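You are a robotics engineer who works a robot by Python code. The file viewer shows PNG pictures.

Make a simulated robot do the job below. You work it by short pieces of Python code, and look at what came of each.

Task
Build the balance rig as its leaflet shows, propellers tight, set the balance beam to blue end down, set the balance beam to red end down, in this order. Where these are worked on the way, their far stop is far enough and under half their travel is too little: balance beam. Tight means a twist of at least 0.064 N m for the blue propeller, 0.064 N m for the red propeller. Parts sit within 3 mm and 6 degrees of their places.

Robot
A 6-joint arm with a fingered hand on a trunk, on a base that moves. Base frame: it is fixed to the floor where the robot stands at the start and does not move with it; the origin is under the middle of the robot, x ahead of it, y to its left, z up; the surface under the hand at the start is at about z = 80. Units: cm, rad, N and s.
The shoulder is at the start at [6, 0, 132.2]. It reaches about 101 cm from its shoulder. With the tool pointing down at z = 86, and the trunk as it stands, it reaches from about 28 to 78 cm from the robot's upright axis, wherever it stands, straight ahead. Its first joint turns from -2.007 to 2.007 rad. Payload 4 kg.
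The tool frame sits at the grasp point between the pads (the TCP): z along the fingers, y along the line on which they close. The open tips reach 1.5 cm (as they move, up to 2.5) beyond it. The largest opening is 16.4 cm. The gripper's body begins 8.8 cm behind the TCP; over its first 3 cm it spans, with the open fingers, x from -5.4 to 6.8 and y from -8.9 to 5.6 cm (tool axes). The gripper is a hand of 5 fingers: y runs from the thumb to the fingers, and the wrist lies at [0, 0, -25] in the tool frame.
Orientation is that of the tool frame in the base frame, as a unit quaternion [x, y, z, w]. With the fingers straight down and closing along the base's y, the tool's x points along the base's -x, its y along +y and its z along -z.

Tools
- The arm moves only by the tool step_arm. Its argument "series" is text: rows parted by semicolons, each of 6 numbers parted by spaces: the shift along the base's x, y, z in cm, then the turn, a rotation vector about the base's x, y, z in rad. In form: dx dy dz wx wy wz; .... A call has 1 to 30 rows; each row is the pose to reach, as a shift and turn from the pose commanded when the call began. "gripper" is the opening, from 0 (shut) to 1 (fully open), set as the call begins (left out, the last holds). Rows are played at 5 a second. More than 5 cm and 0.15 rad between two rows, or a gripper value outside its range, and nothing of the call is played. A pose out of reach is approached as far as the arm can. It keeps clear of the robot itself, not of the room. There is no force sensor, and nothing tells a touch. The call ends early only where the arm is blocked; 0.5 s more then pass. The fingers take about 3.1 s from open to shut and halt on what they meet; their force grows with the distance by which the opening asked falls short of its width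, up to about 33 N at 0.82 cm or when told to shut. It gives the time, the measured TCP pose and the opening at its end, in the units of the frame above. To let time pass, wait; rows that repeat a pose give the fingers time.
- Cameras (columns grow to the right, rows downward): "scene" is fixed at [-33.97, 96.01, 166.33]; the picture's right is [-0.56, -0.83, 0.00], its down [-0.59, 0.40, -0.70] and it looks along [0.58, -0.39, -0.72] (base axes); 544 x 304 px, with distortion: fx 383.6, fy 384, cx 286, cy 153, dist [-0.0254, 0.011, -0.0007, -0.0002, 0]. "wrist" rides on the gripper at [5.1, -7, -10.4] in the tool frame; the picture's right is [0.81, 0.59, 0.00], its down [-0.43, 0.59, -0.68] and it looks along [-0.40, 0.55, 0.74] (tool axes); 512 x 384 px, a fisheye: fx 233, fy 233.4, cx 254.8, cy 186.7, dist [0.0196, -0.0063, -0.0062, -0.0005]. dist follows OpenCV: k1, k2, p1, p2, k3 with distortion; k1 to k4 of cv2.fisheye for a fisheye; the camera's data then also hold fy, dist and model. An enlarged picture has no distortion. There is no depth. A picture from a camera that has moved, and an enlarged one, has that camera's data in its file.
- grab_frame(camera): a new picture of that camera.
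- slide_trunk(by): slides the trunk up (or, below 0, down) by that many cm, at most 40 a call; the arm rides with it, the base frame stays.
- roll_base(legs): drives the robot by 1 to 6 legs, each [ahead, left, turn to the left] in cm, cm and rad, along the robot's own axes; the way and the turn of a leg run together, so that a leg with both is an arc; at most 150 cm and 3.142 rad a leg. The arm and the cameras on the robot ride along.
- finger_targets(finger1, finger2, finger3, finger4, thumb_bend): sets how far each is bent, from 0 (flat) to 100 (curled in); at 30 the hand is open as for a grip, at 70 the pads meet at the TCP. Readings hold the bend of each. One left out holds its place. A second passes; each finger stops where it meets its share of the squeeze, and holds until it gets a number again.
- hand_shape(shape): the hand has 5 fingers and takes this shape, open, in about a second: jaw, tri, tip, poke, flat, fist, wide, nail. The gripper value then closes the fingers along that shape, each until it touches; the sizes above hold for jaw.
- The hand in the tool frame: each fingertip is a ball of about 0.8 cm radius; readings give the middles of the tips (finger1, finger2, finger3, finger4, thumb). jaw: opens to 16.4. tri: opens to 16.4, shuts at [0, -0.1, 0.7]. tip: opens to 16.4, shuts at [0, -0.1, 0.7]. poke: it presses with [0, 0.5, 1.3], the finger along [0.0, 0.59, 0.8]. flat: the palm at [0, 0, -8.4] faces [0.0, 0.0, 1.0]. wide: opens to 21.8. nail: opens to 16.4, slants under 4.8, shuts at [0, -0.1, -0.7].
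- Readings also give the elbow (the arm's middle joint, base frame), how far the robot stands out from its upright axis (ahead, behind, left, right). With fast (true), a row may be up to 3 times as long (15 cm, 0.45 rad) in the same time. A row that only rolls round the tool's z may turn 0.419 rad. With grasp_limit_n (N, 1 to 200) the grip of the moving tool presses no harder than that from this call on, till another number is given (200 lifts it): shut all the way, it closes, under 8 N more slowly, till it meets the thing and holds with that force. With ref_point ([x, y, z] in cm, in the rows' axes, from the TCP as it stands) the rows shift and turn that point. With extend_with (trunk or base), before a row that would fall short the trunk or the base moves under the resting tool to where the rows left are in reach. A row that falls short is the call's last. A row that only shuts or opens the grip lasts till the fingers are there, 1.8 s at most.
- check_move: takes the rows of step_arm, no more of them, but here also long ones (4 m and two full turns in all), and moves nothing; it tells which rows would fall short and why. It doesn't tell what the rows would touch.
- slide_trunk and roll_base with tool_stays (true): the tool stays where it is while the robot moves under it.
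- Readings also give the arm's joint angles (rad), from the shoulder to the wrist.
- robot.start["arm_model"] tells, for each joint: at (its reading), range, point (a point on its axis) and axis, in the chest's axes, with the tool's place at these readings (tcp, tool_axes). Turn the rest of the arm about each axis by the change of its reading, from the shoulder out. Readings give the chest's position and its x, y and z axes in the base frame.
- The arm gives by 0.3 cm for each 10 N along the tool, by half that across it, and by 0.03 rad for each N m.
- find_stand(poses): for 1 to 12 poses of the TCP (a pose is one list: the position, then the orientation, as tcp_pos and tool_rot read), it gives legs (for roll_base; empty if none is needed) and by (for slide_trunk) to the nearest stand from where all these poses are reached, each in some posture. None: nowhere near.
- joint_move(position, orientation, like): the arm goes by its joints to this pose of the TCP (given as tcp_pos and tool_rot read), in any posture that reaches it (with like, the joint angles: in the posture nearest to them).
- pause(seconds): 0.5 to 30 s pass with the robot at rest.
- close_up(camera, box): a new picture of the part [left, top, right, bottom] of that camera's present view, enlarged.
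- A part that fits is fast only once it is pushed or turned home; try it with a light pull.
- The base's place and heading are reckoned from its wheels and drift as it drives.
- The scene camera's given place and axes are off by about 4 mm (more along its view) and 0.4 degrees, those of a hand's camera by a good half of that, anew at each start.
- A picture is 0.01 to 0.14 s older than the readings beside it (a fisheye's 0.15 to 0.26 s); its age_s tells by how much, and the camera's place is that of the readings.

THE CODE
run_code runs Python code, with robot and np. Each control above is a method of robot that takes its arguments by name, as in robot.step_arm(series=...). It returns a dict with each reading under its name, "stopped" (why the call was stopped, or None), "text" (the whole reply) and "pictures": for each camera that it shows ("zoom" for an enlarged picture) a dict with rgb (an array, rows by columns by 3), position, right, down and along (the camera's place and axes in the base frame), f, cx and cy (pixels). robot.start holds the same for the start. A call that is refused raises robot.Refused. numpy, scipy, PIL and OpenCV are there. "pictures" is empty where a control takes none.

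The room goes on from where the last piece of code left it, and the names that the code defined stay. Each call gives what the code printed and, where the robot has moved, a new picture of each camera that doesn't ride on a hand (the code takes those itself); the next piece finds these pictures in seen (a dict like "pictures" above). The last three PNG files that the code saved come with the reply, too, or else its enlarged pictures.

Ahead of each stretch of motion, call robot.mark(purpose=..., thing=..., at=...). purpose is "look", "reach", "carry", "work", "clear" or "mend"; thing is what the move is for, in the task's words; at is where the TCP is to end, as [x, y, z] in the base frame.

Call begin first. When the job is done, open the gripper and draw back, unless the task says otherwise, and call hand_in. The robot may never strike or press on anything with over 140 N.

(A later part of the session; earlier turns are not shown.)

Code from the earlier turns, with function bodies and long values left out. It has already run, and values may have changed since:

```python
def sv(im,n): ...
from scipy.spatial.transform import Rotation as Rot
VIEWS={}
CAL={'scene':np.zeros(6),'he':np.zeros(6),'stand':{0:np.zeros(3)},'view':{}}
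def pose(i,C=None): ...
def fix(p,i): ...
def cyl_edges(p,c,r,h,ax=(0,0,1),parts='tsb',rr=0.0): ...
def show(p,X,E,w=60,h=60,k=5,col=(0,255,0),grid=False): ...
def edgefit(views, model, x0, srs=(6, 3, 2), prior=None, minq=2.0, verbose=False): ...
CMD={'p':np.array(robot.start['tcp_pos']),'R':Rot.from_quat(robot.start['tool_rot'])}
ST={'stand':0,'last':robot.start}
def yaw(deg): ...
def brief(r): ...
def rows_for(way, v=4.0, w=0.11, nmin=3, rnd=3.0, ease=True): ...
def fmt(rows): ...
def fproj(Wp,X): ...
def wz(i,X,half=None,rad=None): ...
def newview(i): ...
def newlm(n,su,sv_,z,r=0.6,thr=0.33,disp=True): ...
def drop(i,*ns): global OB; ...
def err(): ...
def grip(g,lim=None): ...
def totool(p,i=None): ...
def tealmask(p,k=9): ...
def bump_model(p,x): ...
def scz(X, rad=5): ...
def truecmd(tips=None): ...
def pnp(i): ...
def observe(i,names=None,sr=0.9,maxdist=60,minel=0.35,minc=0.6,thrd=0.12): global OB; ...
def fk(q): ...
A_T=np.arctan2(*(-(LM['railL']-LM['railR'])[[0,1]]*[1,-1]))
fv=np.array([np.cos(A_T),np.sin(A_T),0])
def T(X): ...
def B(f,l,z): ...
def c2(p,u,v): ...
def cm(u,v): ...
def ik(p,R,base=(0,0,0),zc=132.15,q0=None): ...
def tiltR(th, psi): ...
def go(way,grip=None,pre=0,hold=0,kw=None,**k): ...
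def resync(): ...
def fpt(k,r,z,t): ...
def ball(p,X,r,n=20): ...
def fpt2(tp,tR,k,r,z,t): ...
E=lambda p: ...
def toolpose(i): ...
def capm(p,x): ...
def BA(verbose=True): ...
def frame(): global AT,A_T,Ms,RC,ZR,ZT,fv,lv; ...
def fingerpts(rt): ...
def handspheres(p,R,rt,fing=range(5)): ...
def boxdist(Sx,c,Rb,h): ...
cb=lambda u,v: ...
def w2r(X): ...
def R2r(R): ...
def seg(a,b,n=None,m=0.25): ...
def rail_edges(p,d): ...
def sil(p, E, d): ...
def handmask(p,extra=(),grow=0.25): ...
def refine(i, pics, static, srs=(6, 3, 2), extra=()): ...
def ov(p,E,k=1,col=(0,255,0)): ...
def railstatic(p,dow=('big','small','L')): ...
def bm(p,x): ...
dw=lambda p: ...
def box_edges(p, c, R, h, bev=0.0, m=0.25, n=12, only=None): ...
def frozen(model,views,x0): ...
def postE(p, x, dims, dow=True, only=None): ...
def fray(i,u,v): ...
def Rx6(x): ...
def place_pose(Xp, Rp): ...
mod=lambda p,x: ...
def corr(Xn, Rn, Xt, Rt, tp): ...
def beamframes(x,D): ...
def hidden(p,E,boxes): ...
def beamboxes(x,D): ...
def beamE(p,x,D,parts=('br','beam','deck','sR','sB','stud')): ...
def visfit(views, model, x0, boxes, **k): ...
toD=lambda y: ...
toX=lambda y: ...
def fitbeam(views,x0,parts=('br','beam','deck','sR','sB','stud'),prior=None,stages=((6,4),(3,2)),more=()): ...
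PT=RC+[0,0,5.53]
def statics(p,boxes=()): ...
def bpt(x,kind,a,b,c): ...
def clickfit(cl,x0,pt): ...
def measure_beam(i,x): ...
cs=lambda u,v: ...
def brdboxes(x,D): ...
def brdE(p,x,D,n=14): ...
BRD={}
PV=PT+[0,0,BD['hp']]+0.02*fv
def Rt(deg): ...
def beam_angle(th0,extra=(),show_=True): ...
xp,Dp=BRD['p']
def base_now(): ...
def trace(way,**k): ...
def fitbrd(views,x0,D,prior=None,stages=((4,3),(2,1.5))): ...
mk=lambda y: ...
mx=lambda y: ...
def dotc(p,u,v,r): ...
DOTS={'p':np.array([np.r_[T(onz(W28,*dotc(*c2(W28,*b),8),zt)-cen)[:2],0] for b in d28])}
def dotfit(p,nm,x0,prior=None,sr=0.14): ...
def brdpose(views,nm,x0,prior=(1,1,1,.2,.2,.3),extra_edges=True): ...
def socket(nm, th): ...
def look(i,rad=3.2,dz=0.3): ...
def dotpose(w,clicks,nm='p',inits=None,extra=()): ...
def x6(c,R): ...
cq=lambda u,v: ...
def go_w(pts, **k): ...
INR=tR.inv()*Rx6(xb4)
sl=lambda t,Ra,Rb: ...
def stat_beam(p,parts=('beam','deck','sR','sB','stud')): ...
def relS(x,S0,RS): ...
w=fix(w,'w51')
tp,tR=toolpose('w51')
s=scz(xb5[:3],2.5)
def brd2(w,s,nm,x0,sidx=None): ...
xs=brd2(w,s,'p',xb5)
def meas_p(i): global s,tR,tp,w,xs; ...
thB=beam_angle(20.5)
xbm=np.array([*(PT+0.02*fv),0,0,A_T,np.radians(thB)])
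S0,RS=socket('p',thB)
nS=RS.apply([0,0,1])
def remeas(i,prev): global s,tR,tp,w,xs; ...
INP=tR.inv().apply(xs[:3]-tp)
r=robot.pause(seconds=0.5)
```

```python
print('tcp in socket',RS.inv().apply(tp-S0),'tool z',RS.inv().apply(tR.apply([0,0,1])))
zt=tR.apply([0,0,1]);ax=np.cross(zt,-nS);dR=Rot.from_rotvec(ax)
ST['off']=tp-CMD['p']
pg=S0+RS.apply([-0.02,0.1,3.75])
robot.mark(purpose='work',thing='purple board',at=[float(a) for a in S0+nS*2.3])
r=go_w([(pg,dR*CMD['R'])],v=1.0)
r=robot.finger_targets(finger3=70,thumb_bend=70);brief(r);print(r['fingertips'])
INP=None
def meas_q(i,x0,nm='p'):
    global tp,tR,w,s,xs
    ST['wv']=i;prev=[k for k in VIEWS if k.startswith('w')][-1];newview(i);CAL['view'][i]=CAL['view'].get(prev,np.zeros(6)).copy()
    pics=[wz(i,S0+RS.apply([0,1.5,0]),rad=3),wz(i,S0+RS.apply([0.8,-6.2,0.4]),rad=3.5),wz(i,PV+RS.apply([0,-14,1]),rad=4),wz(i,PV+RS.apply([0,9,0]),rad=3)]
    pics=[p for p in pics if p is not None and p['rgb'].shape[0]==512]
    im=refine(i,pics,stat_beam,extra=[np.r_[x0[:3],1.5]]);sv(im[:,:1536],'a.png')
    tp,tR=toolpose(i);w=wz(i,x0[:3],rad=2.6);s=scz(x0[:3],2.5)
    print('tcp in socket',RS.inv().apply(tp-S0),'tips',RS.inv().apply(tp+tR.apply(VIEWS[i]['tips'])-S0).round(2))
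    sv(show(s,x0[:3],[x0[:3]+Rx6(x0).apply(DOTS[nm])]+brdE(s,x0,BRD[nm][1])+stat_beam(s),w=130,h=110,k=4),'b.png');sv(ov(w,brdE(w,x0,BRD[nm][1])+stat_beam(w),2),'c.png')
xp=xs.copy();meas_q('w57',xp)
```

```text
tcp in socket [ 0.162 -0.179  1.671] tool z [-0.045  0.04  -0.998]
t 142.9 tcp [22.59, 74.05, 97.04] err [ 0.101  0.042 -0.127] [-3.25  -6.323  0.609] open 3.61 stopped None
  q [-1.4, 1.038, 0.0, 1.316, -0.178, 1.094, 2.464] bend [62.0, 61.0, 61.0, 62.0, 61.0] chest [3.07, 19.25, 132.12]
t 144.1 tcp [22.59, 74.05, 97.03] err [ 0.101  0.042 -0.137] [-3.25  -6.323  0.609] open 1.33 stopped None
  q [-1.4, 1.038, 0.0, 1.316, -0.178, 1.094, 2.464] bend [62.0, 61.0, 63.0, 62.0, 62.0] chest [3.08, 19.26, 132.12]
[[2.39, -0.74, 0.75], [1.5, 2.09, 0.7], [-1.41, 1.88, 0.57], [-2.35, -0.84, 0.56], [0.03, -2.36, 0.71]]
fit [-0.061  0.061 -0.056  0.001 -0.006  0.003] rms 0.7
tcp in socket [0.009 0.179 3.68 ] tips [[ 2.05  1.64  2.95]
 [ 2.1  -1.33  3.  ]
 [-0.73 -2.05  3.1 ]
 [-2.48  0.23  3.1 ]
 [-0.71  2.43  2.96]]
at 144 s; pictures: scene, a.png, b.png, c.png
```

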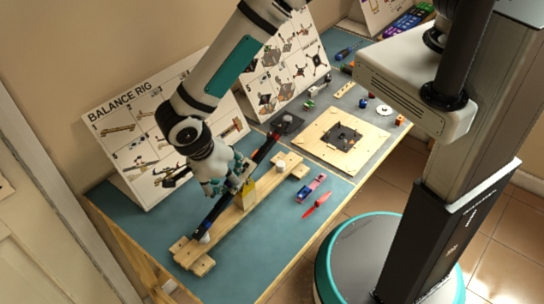

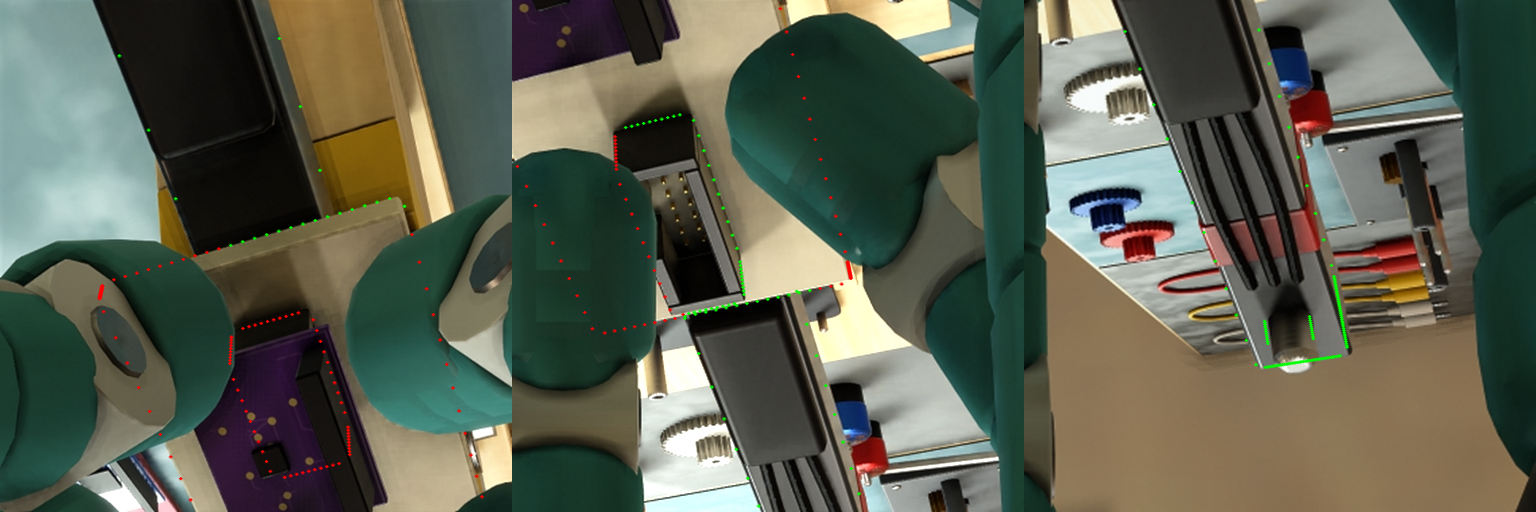

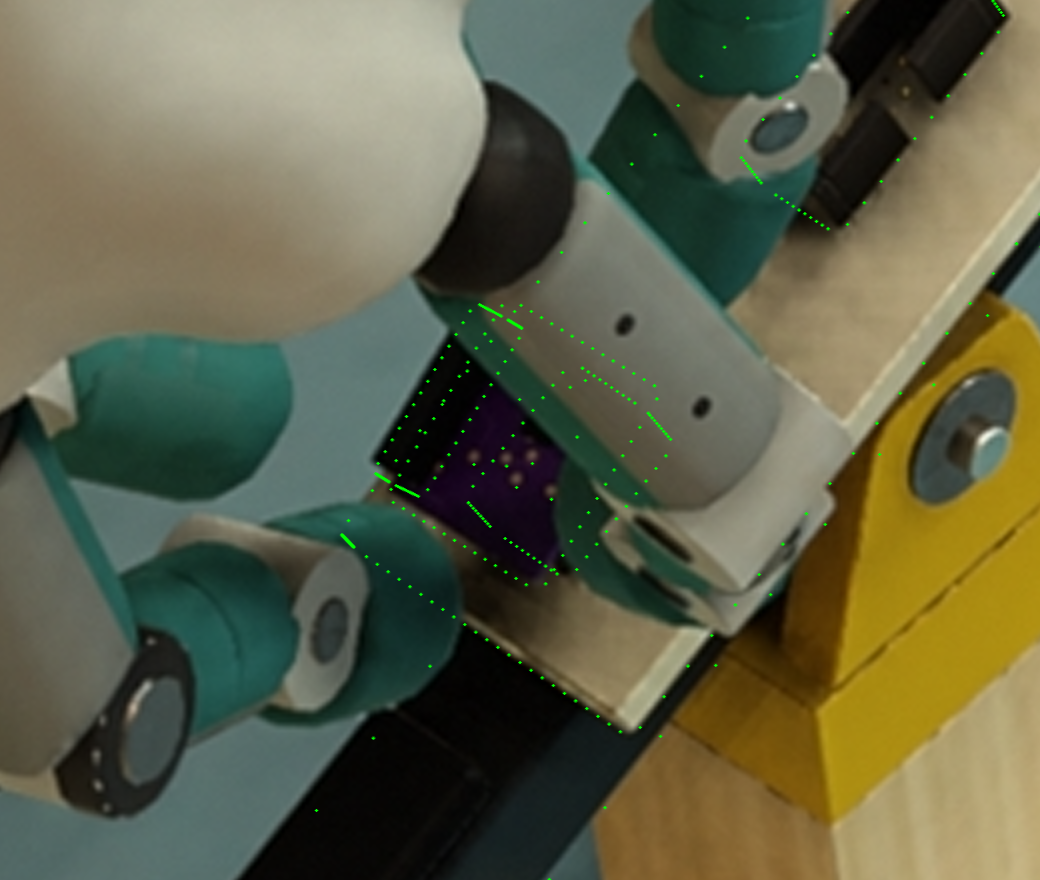

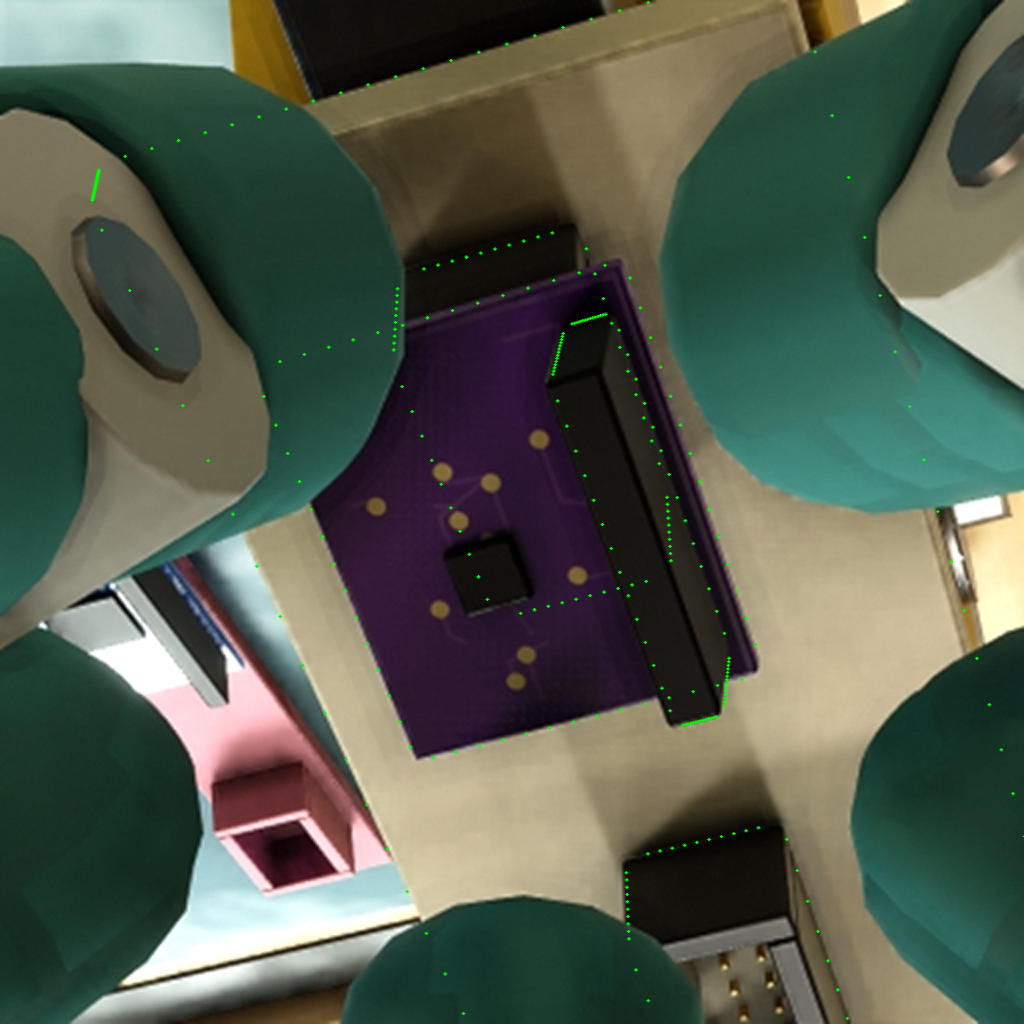

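```python
r=go([(CMD['p']+RS.apply([-0.02,-0.06,-0.08]),None)],nmin=1,kw=dict(grasp_limit_n=25));print(r['fingertips'])
if r['bend'][2]<68:
    r=robot.finger_targets(finger3=70,thumb_bend=70);brief(r);print(r['fingertips'])
meas_q('w58',xp)
```

```text
t 144.8 tcp [22.51, 73.91, 96.96] err [ 0.016 -0.012 -0.153] [-3.25  -6.323  0.609] open 0.91 stopped None
  q [-1.4, 1.038, 0.0, 1.319, -0.178, 1.089, 2.464] bend [62.0, 61.0, 67.0, 62.0, 70.0] chest [3.08, 19.26, 132.12]
[[2.39, -0.74, 0.75], [1.5, 2.09, 0.7], [-0.79, 1.08, 0.72], [-2.35, -0.84, 0.56], [0.03, -0.83, 0.71]]
t 145.7 tcp [22.51, 73.9, 96.96] err [ 0.016 -0.022 -0.153] [-3.25  -6.323  0.609] open 0.91 stopped None
  q [-1.4, 1.038, 0.0, 1.321, -0.178, 1.089, 2.464] bend [62.0, 61.0, 69.0, 62.0, 70.0] chest [3.08, 19.26, 132.12]
[[2.39, -0.74, 0.75], [1.5, 2.09, 0.7], [-0.5, 0.66, 0.74], [-2.35, -0.84, 0.56], [0.03, -0.83, 0.71]]
fit [-0.192  0.021 -0.081  0.001 -0.005  0.004] rms 0.67
tcp in socket [-0.056  0.131  3.578] tips [[ 1.99  1.59  2.86]
 [ 2.04 -1.37  2.91]
 [-0.31 -0.65  2.83]
 [-2.54  0.18  2.98]
 [-0.28  0.93  2.87]]
at 146 s; pictures: scene, a.png, b.png, c.png
```

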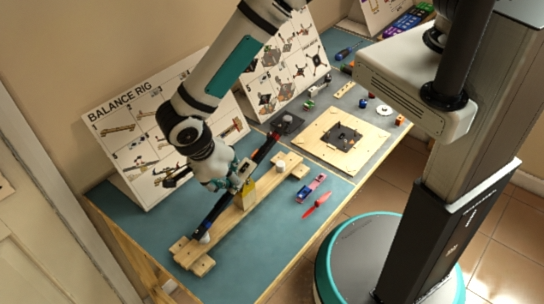

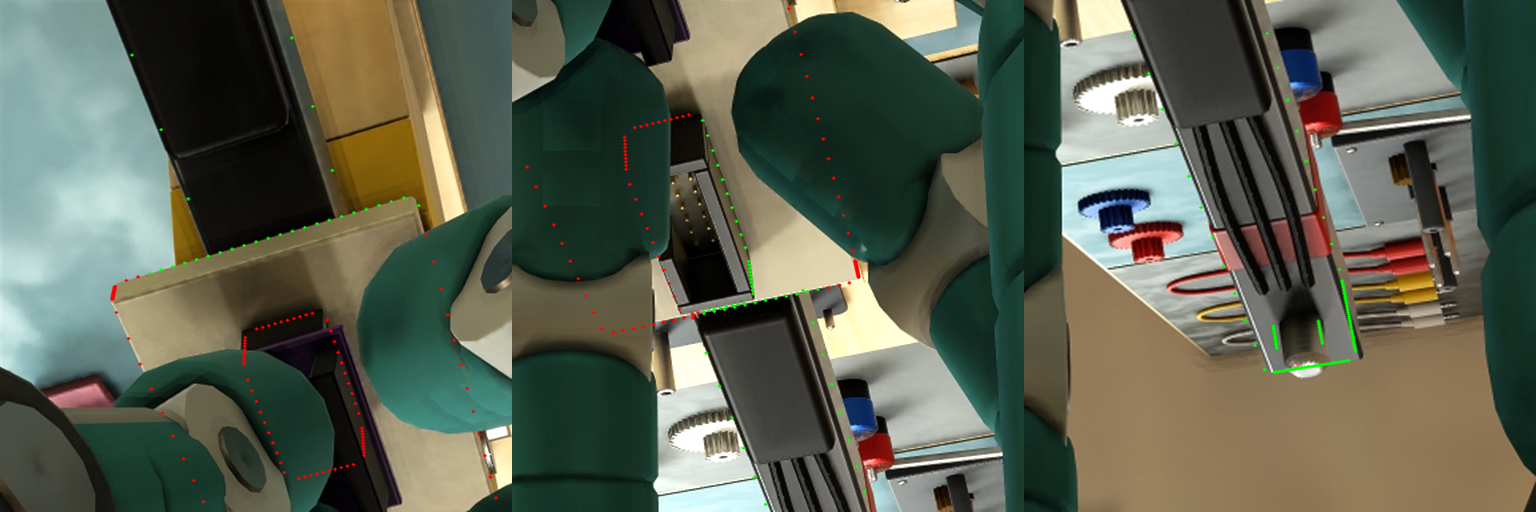

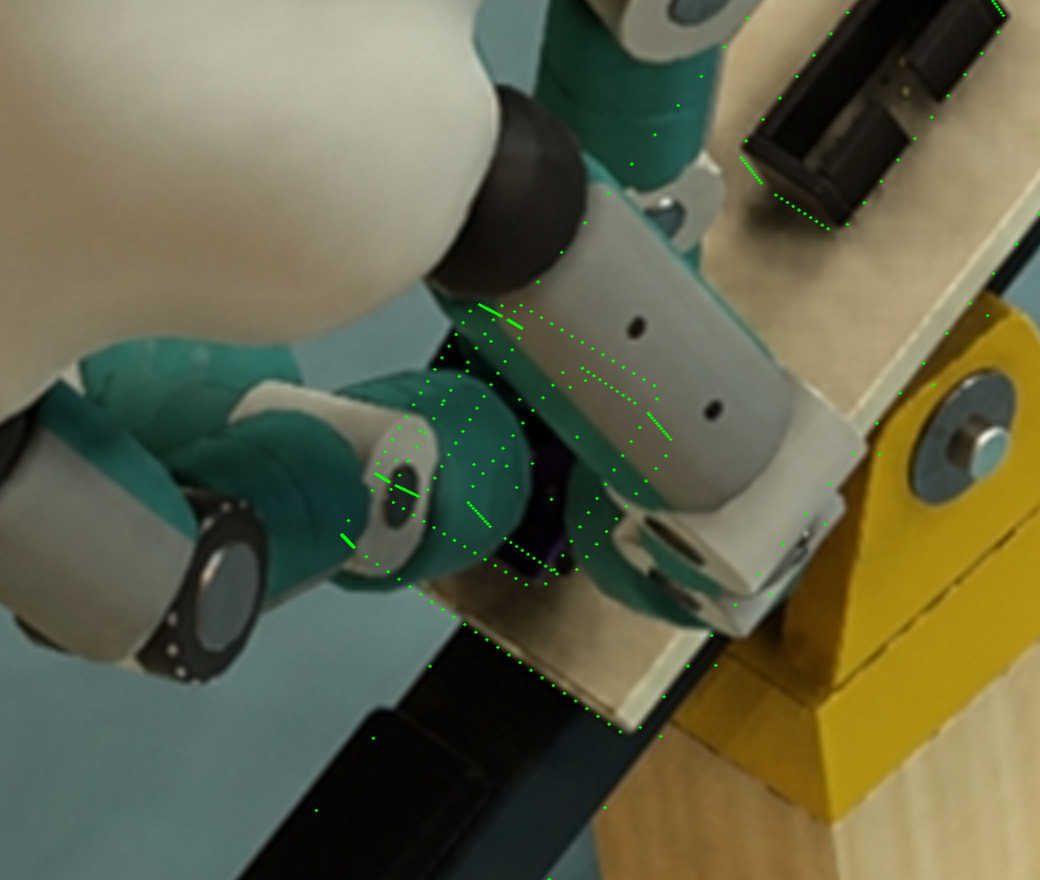

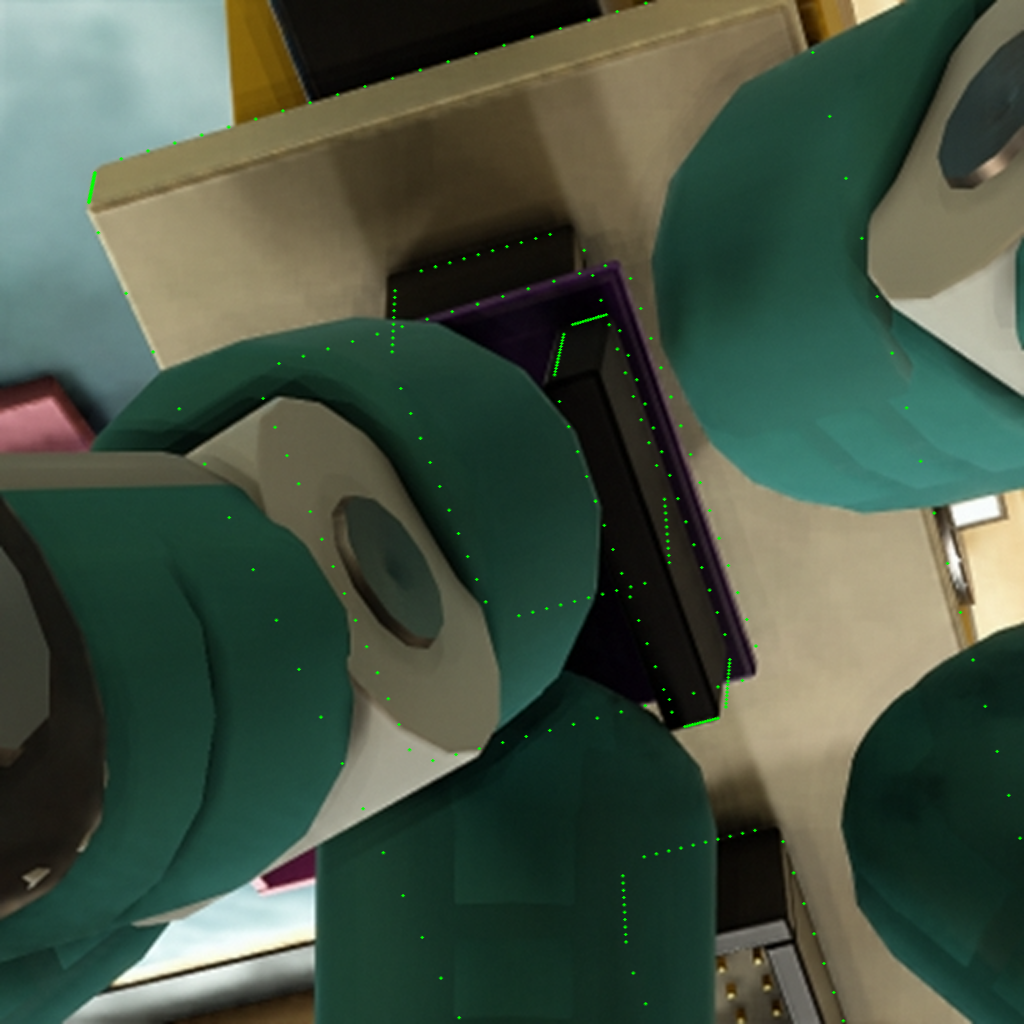

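```python
r=go([(CMD['p']+RS.apply([0.08,-0.14,-0.55]),None)],hold=2);print(r['fingertips'])
xg=x6(S0+nS*1.5,RS)
meas_q('w59',xg)
```

```text
t 146.9 tcp [22.67, 73.64, 96.57] err [ 0.006  0.007 -0.078] [-3.25  -6.323  0.609] open 0.91 stopped None
  q [-1.396, 1.04, 0.0, 1.328, -0.18, 1.079, 2.464] bend [62.0, 61.0, 70.0, 62.0, 70.0] chest [3.07, 19.25, 132.12]
[[2.39, -0.74, 0.75], [1.5, 2.09, 0.7], [-0.55, 0.63, 0.6], [-2.35, -0.84, 0.56], [0.03, -0.83, 0.71]]
fit [-0.099 -0.021  0.116 -0.003 -0.006  0.002] rms 0.62
tcp in socket [-0.037 -0.04   3.068] tips [[ 2.01  1.42  2.35]
 [ 2.06 -1.55  2.42]
 [-0.35 -0.82  2.47]
 [-2.52  0.    2.46]
 [-0.26  0.75  2.35]]
at 147 s; pictures: scene, a.png, b.png, c.png
```

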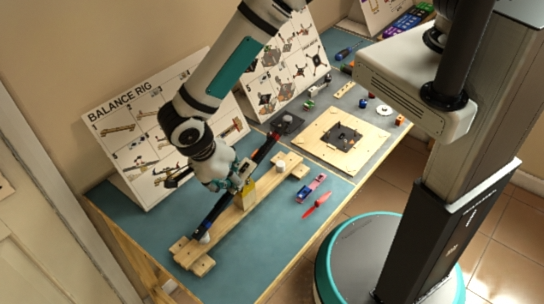

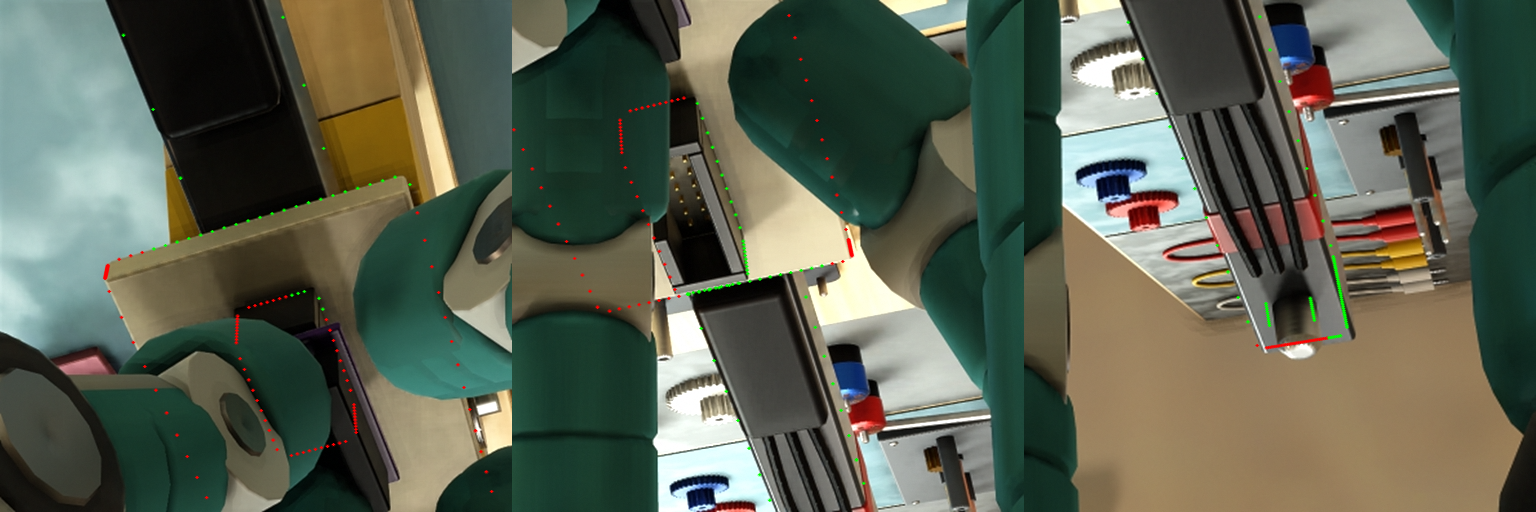

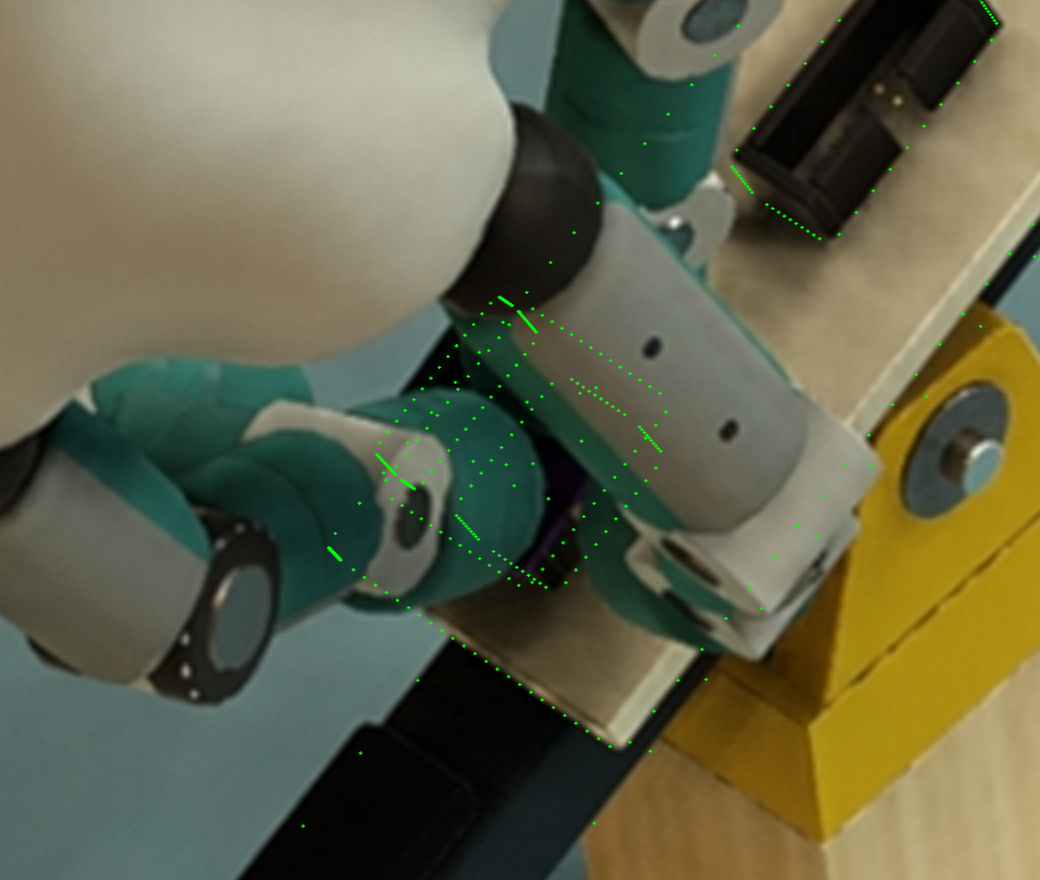

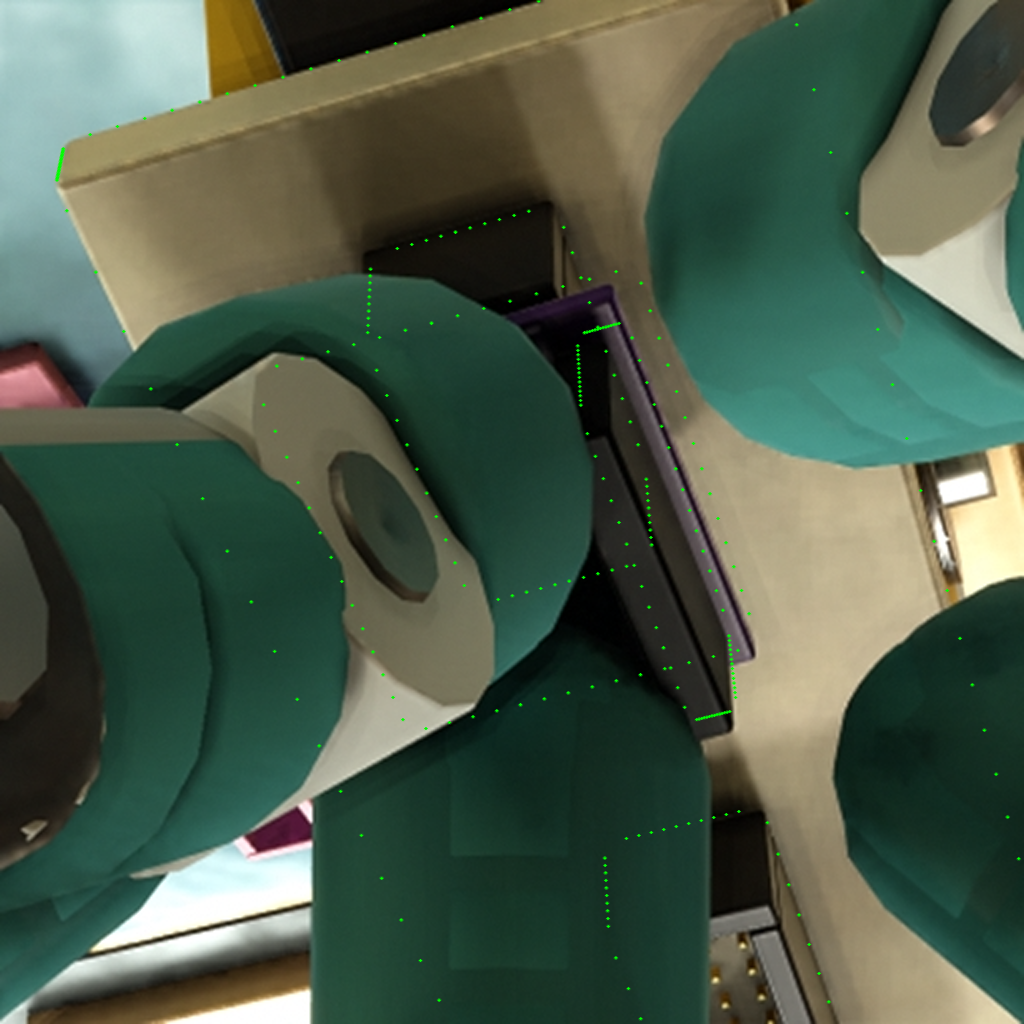

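```python
r=go([(CMD['p']+RS.apply([0.05,0.0,-0.95]),None)],hold=2,v=0.4);print(r['fingertips'])
xg=x6(S0+nS*1.08,RS)
meas_q('w60',xg)
```

```text
t 148.7 tcp [22.87, 73.68, 95.94] err [0.061 0.354 0.181] [ 1.104 -6.679  2.821] open 0.92 stopped None
  q [-1.391, 1.052, 0.0, 1.326, -0.18, 1.066, 2.463] bend [62.0, 61.0, 70.0, 62.0, 70.0] chest [2.96, 19.22, 132.14]
[[2.39, -0.74, 0.75], [1.5, 2.09, 0.7], [-0.5, 0.74, 0.47], [-2.35, -0.84, 0.56], [0.0, -0.75, 0.73]]
fit [-0.124 -0.233 -0.006 -0.001 -0.005  0.007] rms 0.5
tcp in socket [0.084 0.004 2.394] tips [[ 2.13  1.47  1.69]
 [ 2.2  -1.49  1.75]
 [-0.14 -0.86  1.92]
 [-2.4   0.04  1.77]
 [-0.14  0.71  1.66]]
at 149 s; pictures: scene, a.png, b.png, c.png
```

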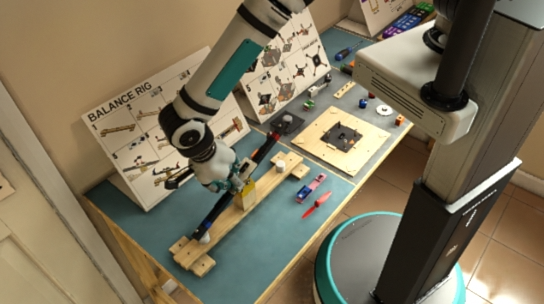

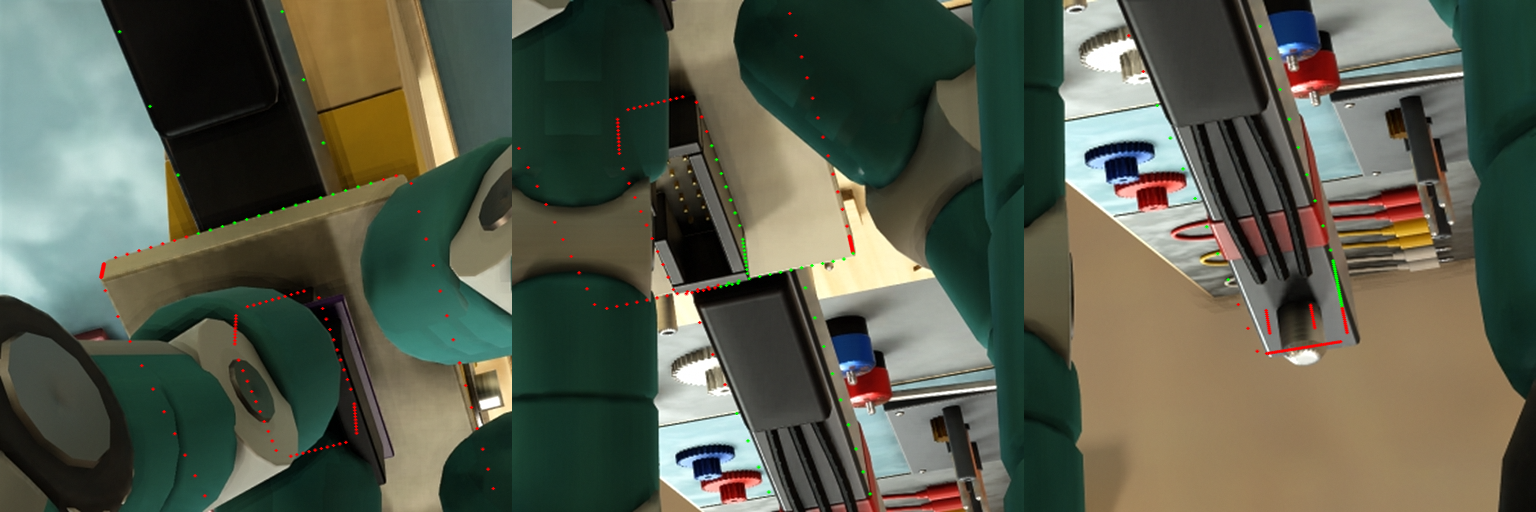

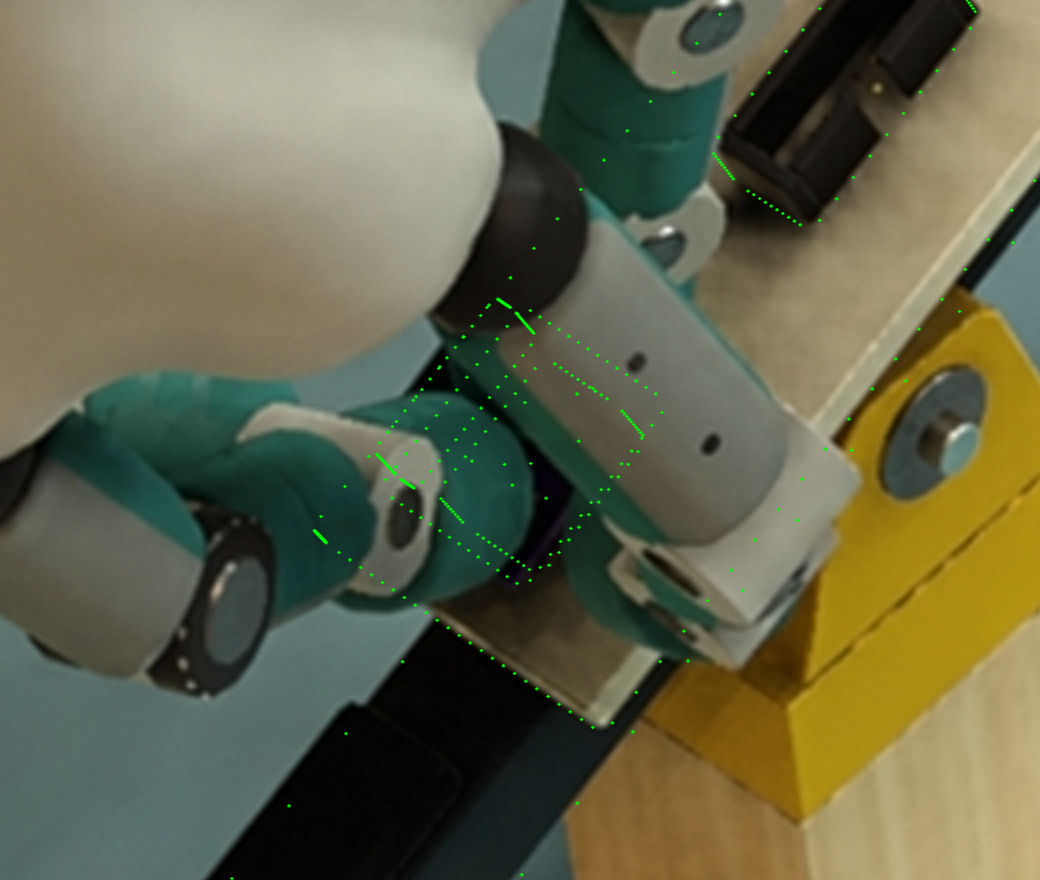

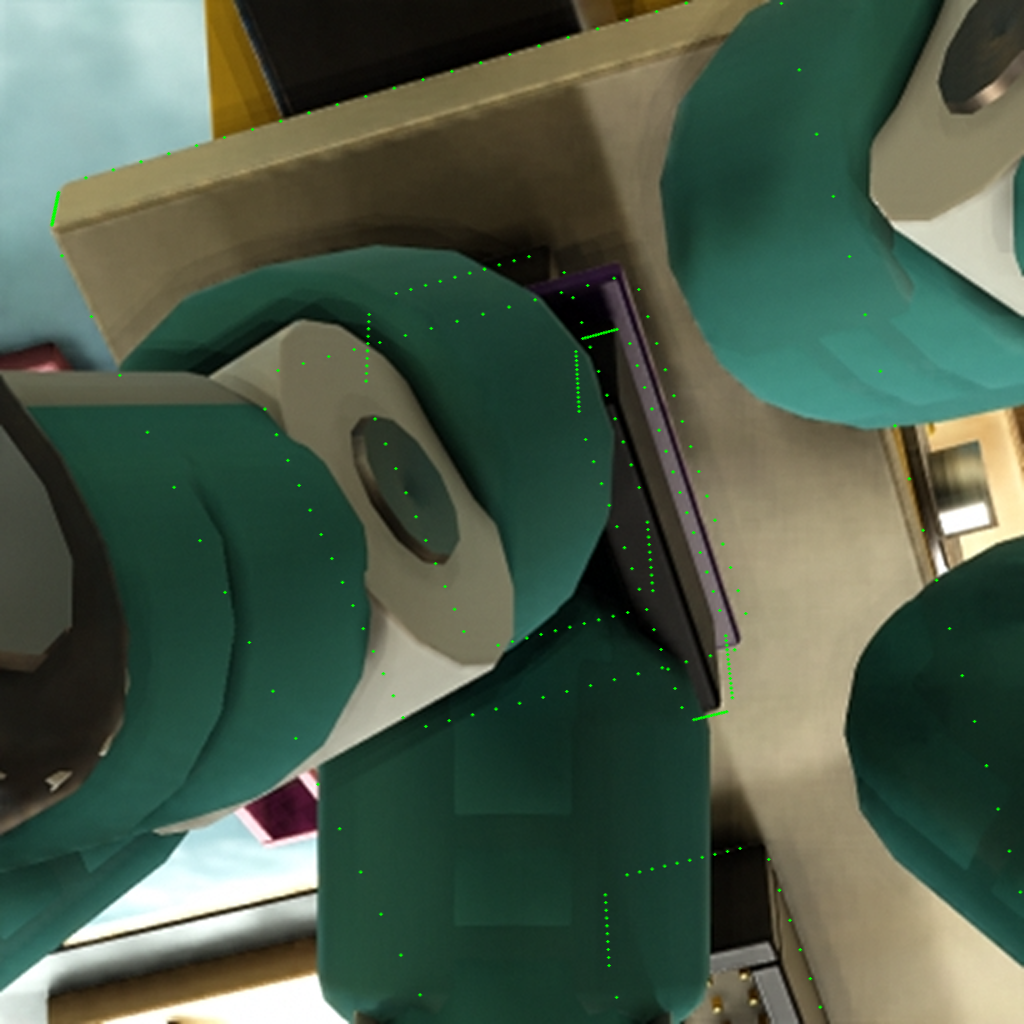

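```python
r=go([(CMD['p']+RS.apply([0.0,0.0,-0.27]),None)],hold=1,nmin=2);print(r['fingertips'],RS.inv().apply(np.array(r['tcp_pos'])-CMD['p']))
robot.mark(purpose='clear',thing='purple board',at=[float(a) for a in CMD['p']+nS*2.6])
r=go([(CMD['p']+RS.apply([-0.05,0.0,2.6]),None)],v=1.5)
r=robot.step_arm(series='0 0 0 0 0 0',gripper=0.25);brief(r);print(r['fingertips'])
meas_q('w61',xg)
x=brdpose([w],'p',xg);relS(x,S0,RS);xs=brd2(w,s,'p',x);relS(xs,S0,RS)
```

```text
t 149.8 tcp [22.82, 73.67, 95.92] err [-0.016  0.435  0.414] [ 4.271 -3.613  2.485] open 0.92 stopped None
  q [-1.391, 1.049, 0.0, 1.332, -0.18, 1.061, 2.463] bend [62.0, 61.0, 70.0, 62.0, 70.0] chest [2.92, 19.23, 132.15]
[[2.39, -0.74, 0.75], [1.5, 2.09, 0.7], [-0.51, 0.69, 0.71], [-2.35, -0.84, 0.56], [-0.01, -0.64, 0.73]] [0.11  0.248 0.536]
t 150.8 tcp [22.68, 73.91, 97.95] err [ 0.156 -0.19   0.011] [-3.586 -5.991  3.084] open 0.91 stopped None
  q [-1.398, 1.021, 0.0, 1.328, -0.176, 1.1, 2.463] bend [62.0, 61.0, 70.0, 62.0, 70.0] chest [3.05, 19.23, 132.19]
t 151.7 tcp [22.67, 73.92, 97.93] err [ 0.146 -0.18  -0.009] [-3.586 -5.991  3.084] open 4.03 stopped None
  q [-1.398, 1.021, 0.0, 1.328, -0.178, 1.1, 2.463] bend [60.0, 60.0, 60.0, 60.0, 60.0] chest [3.04, 19.24, 132.2]
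[[2.65, -0.83, 0.69], [1.55, 2.31, 0.65], [-1.67, 2.34, 0.72], [-2.76, -0.94, 0.64], [-0.06, -2.9, 0.69]]
fit [-0.03   0.433  0.065 -0.002 -0.004 -0.005] rms 0.58
tcp in socket [-0.08   0.02   4.659] tips [[ 2.19  1.64  4.02]
 [ 2.14 -1.69  4.09]
 [-0.9  -2.74  3.94]
 [-2.98  0.03  3.93]
 [-1.03  2.74  3.91]]
 dots 9 rms 0.72 [22.704 73.095 94.784 -0.292 -0.111  0.288]
top [-0.073 -0.076  1.368] plug tip [-0.05  -0.026 -0.55 ] rot [ 2.811 -1.257 -0.428]
 stereo 9 [0 1 2 3 4 5 7] rms 1.02
top [-0.085 -0.118  1.302] plug tip [-0.064 -0.073 -0.617] rot [ 2.53  -1.16  -0.467]
at 152 s; pictures: scene, a.png, b.png, c.png
```

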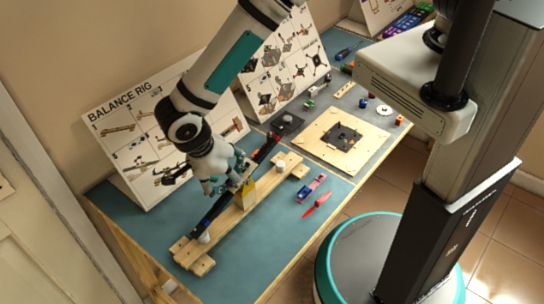

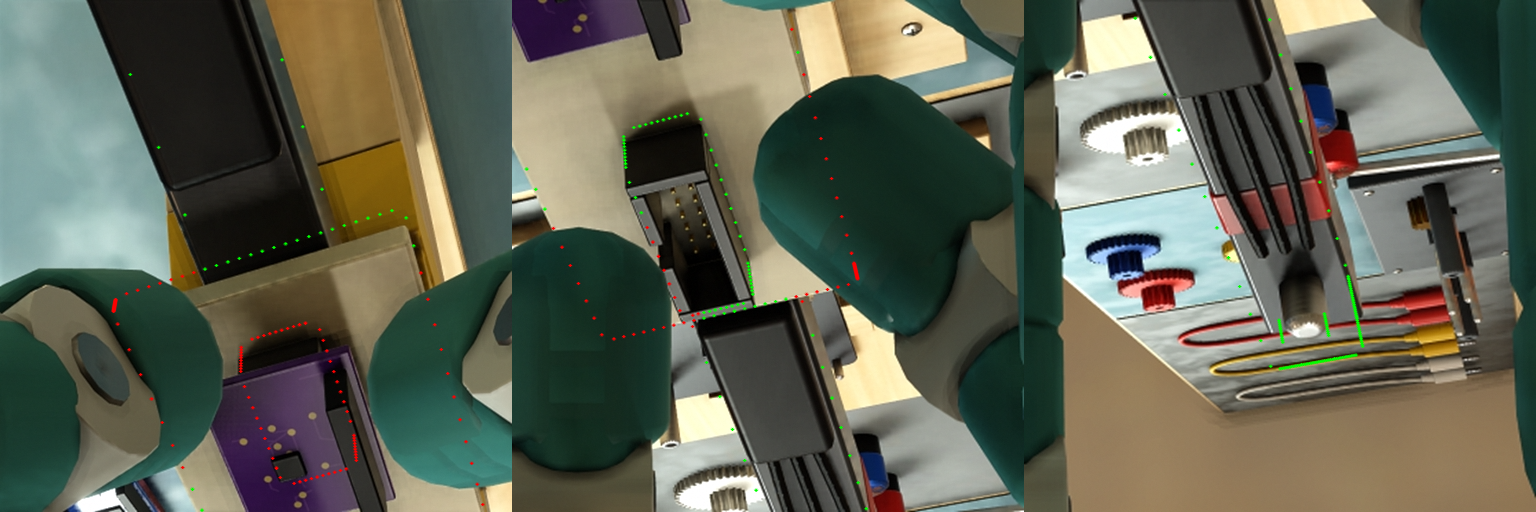

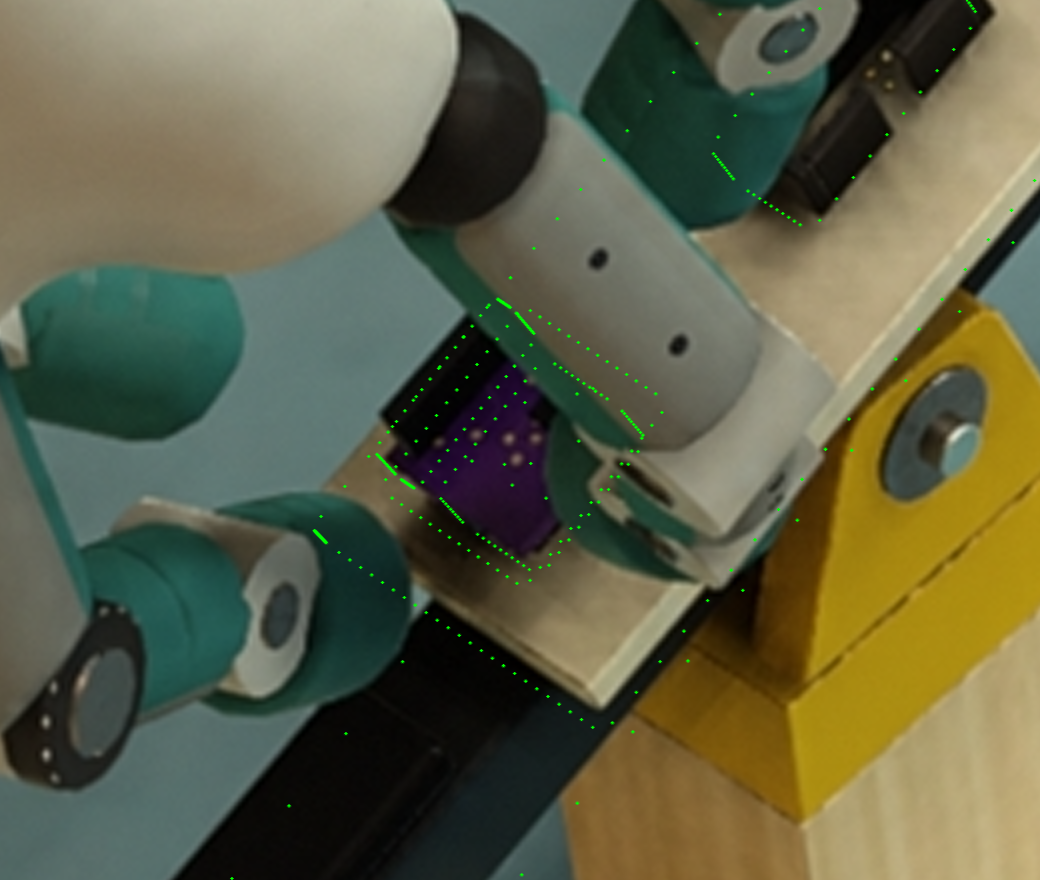

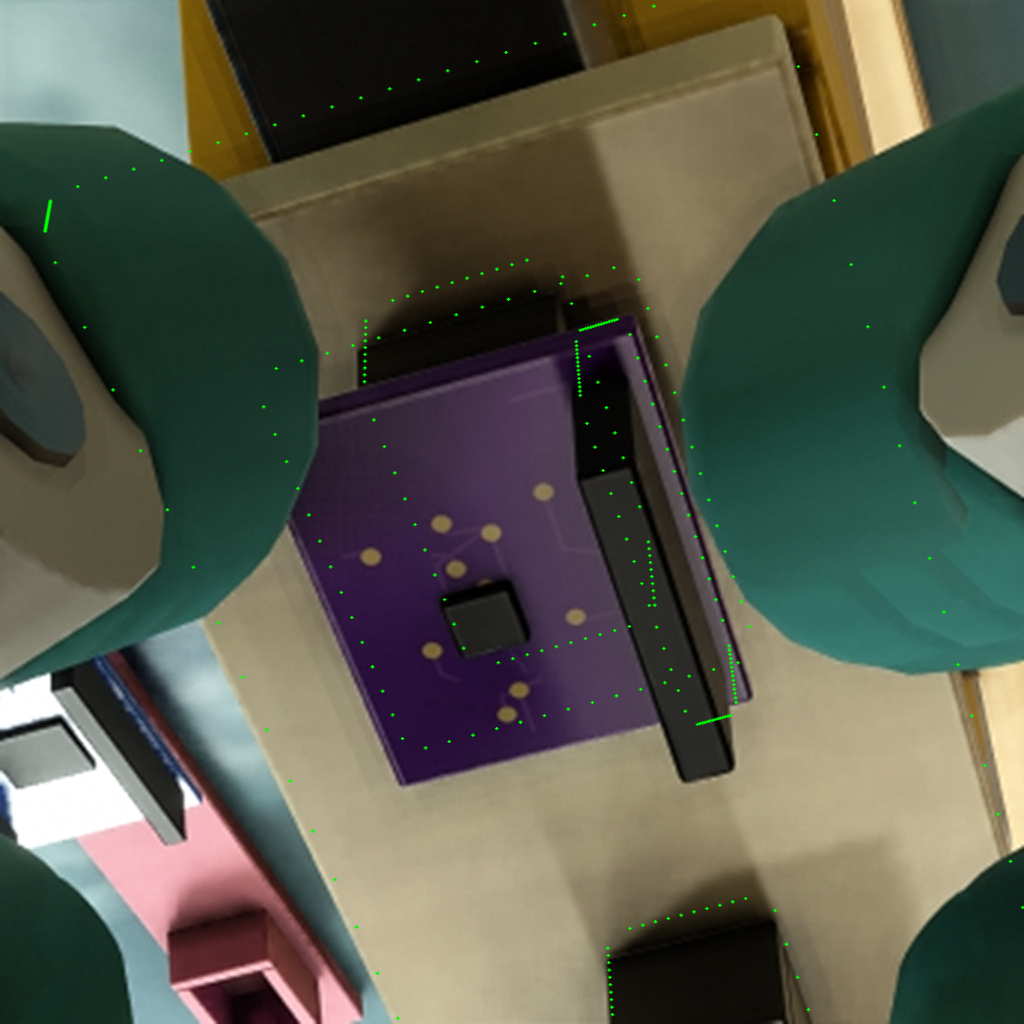

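```python
def setbeam(th,nm='p'):
    global thB,xbm,S0,RS,nS
    thB=th;xbm=np.array([*(PT+0.02*fv),0,0,A_T,np.radians(thB)]);S0,RS=socket(nm,thB);nS=RS.apply([0,0,1])
setbeam(beam_angle(17.5))
i='w61';CAL['view'][i]=CAL['view']['w58'].copy()
pics=[wz(i,S0+RS.apply([0,1.5,0]),rad=3),wz(i,S0+RS.apply([0.8,-6.2,0.4]),rad=3.5),wz(i,PV+RS.apply([0,-14,1]),rad=4),wz(i,PV+RS.apply([0,9,0]),rad=3)]
xg=x6(S0+nS*1.08,RS)
im=refine(i,pics,stat_beam,extra=[np.r_[xg[:3],1.5]]);sv(im[:,:1536],'b.png')
w=fix(w,i);x=brdpose([w],'p',xg);relS(x,S0,RS);xs=brd2(w,s,'p',x);relS(xs,S0,RS)
sv(ov(w,brdE(w,xs,Dp)+stat_beam(w),2),'c.png')
```

```text
beam angle 16.85773791076337
fit [ 0.134 -0.195  0.256  0.008  0.004 -0.005] rms 0.66
 dots 9 rms 1.1 [22.79  72.871 94.637 -0.277 -0.091  0.283]
top [-0.055 -0.039  0.964] plug tip [-0.048 -0.036 -0.956] rot [ 0.153 -0.389 -0.567]
 stereo 9 [0 1 2 3 4 8] rms 0.9
top [-0.03  0.04  1.08] plug tip [-0.019  0.055 -0.84 ] rot [ 0.851 -0.616 -0.601]
at 152 s; pictures: a.png, b.png, c.png
```

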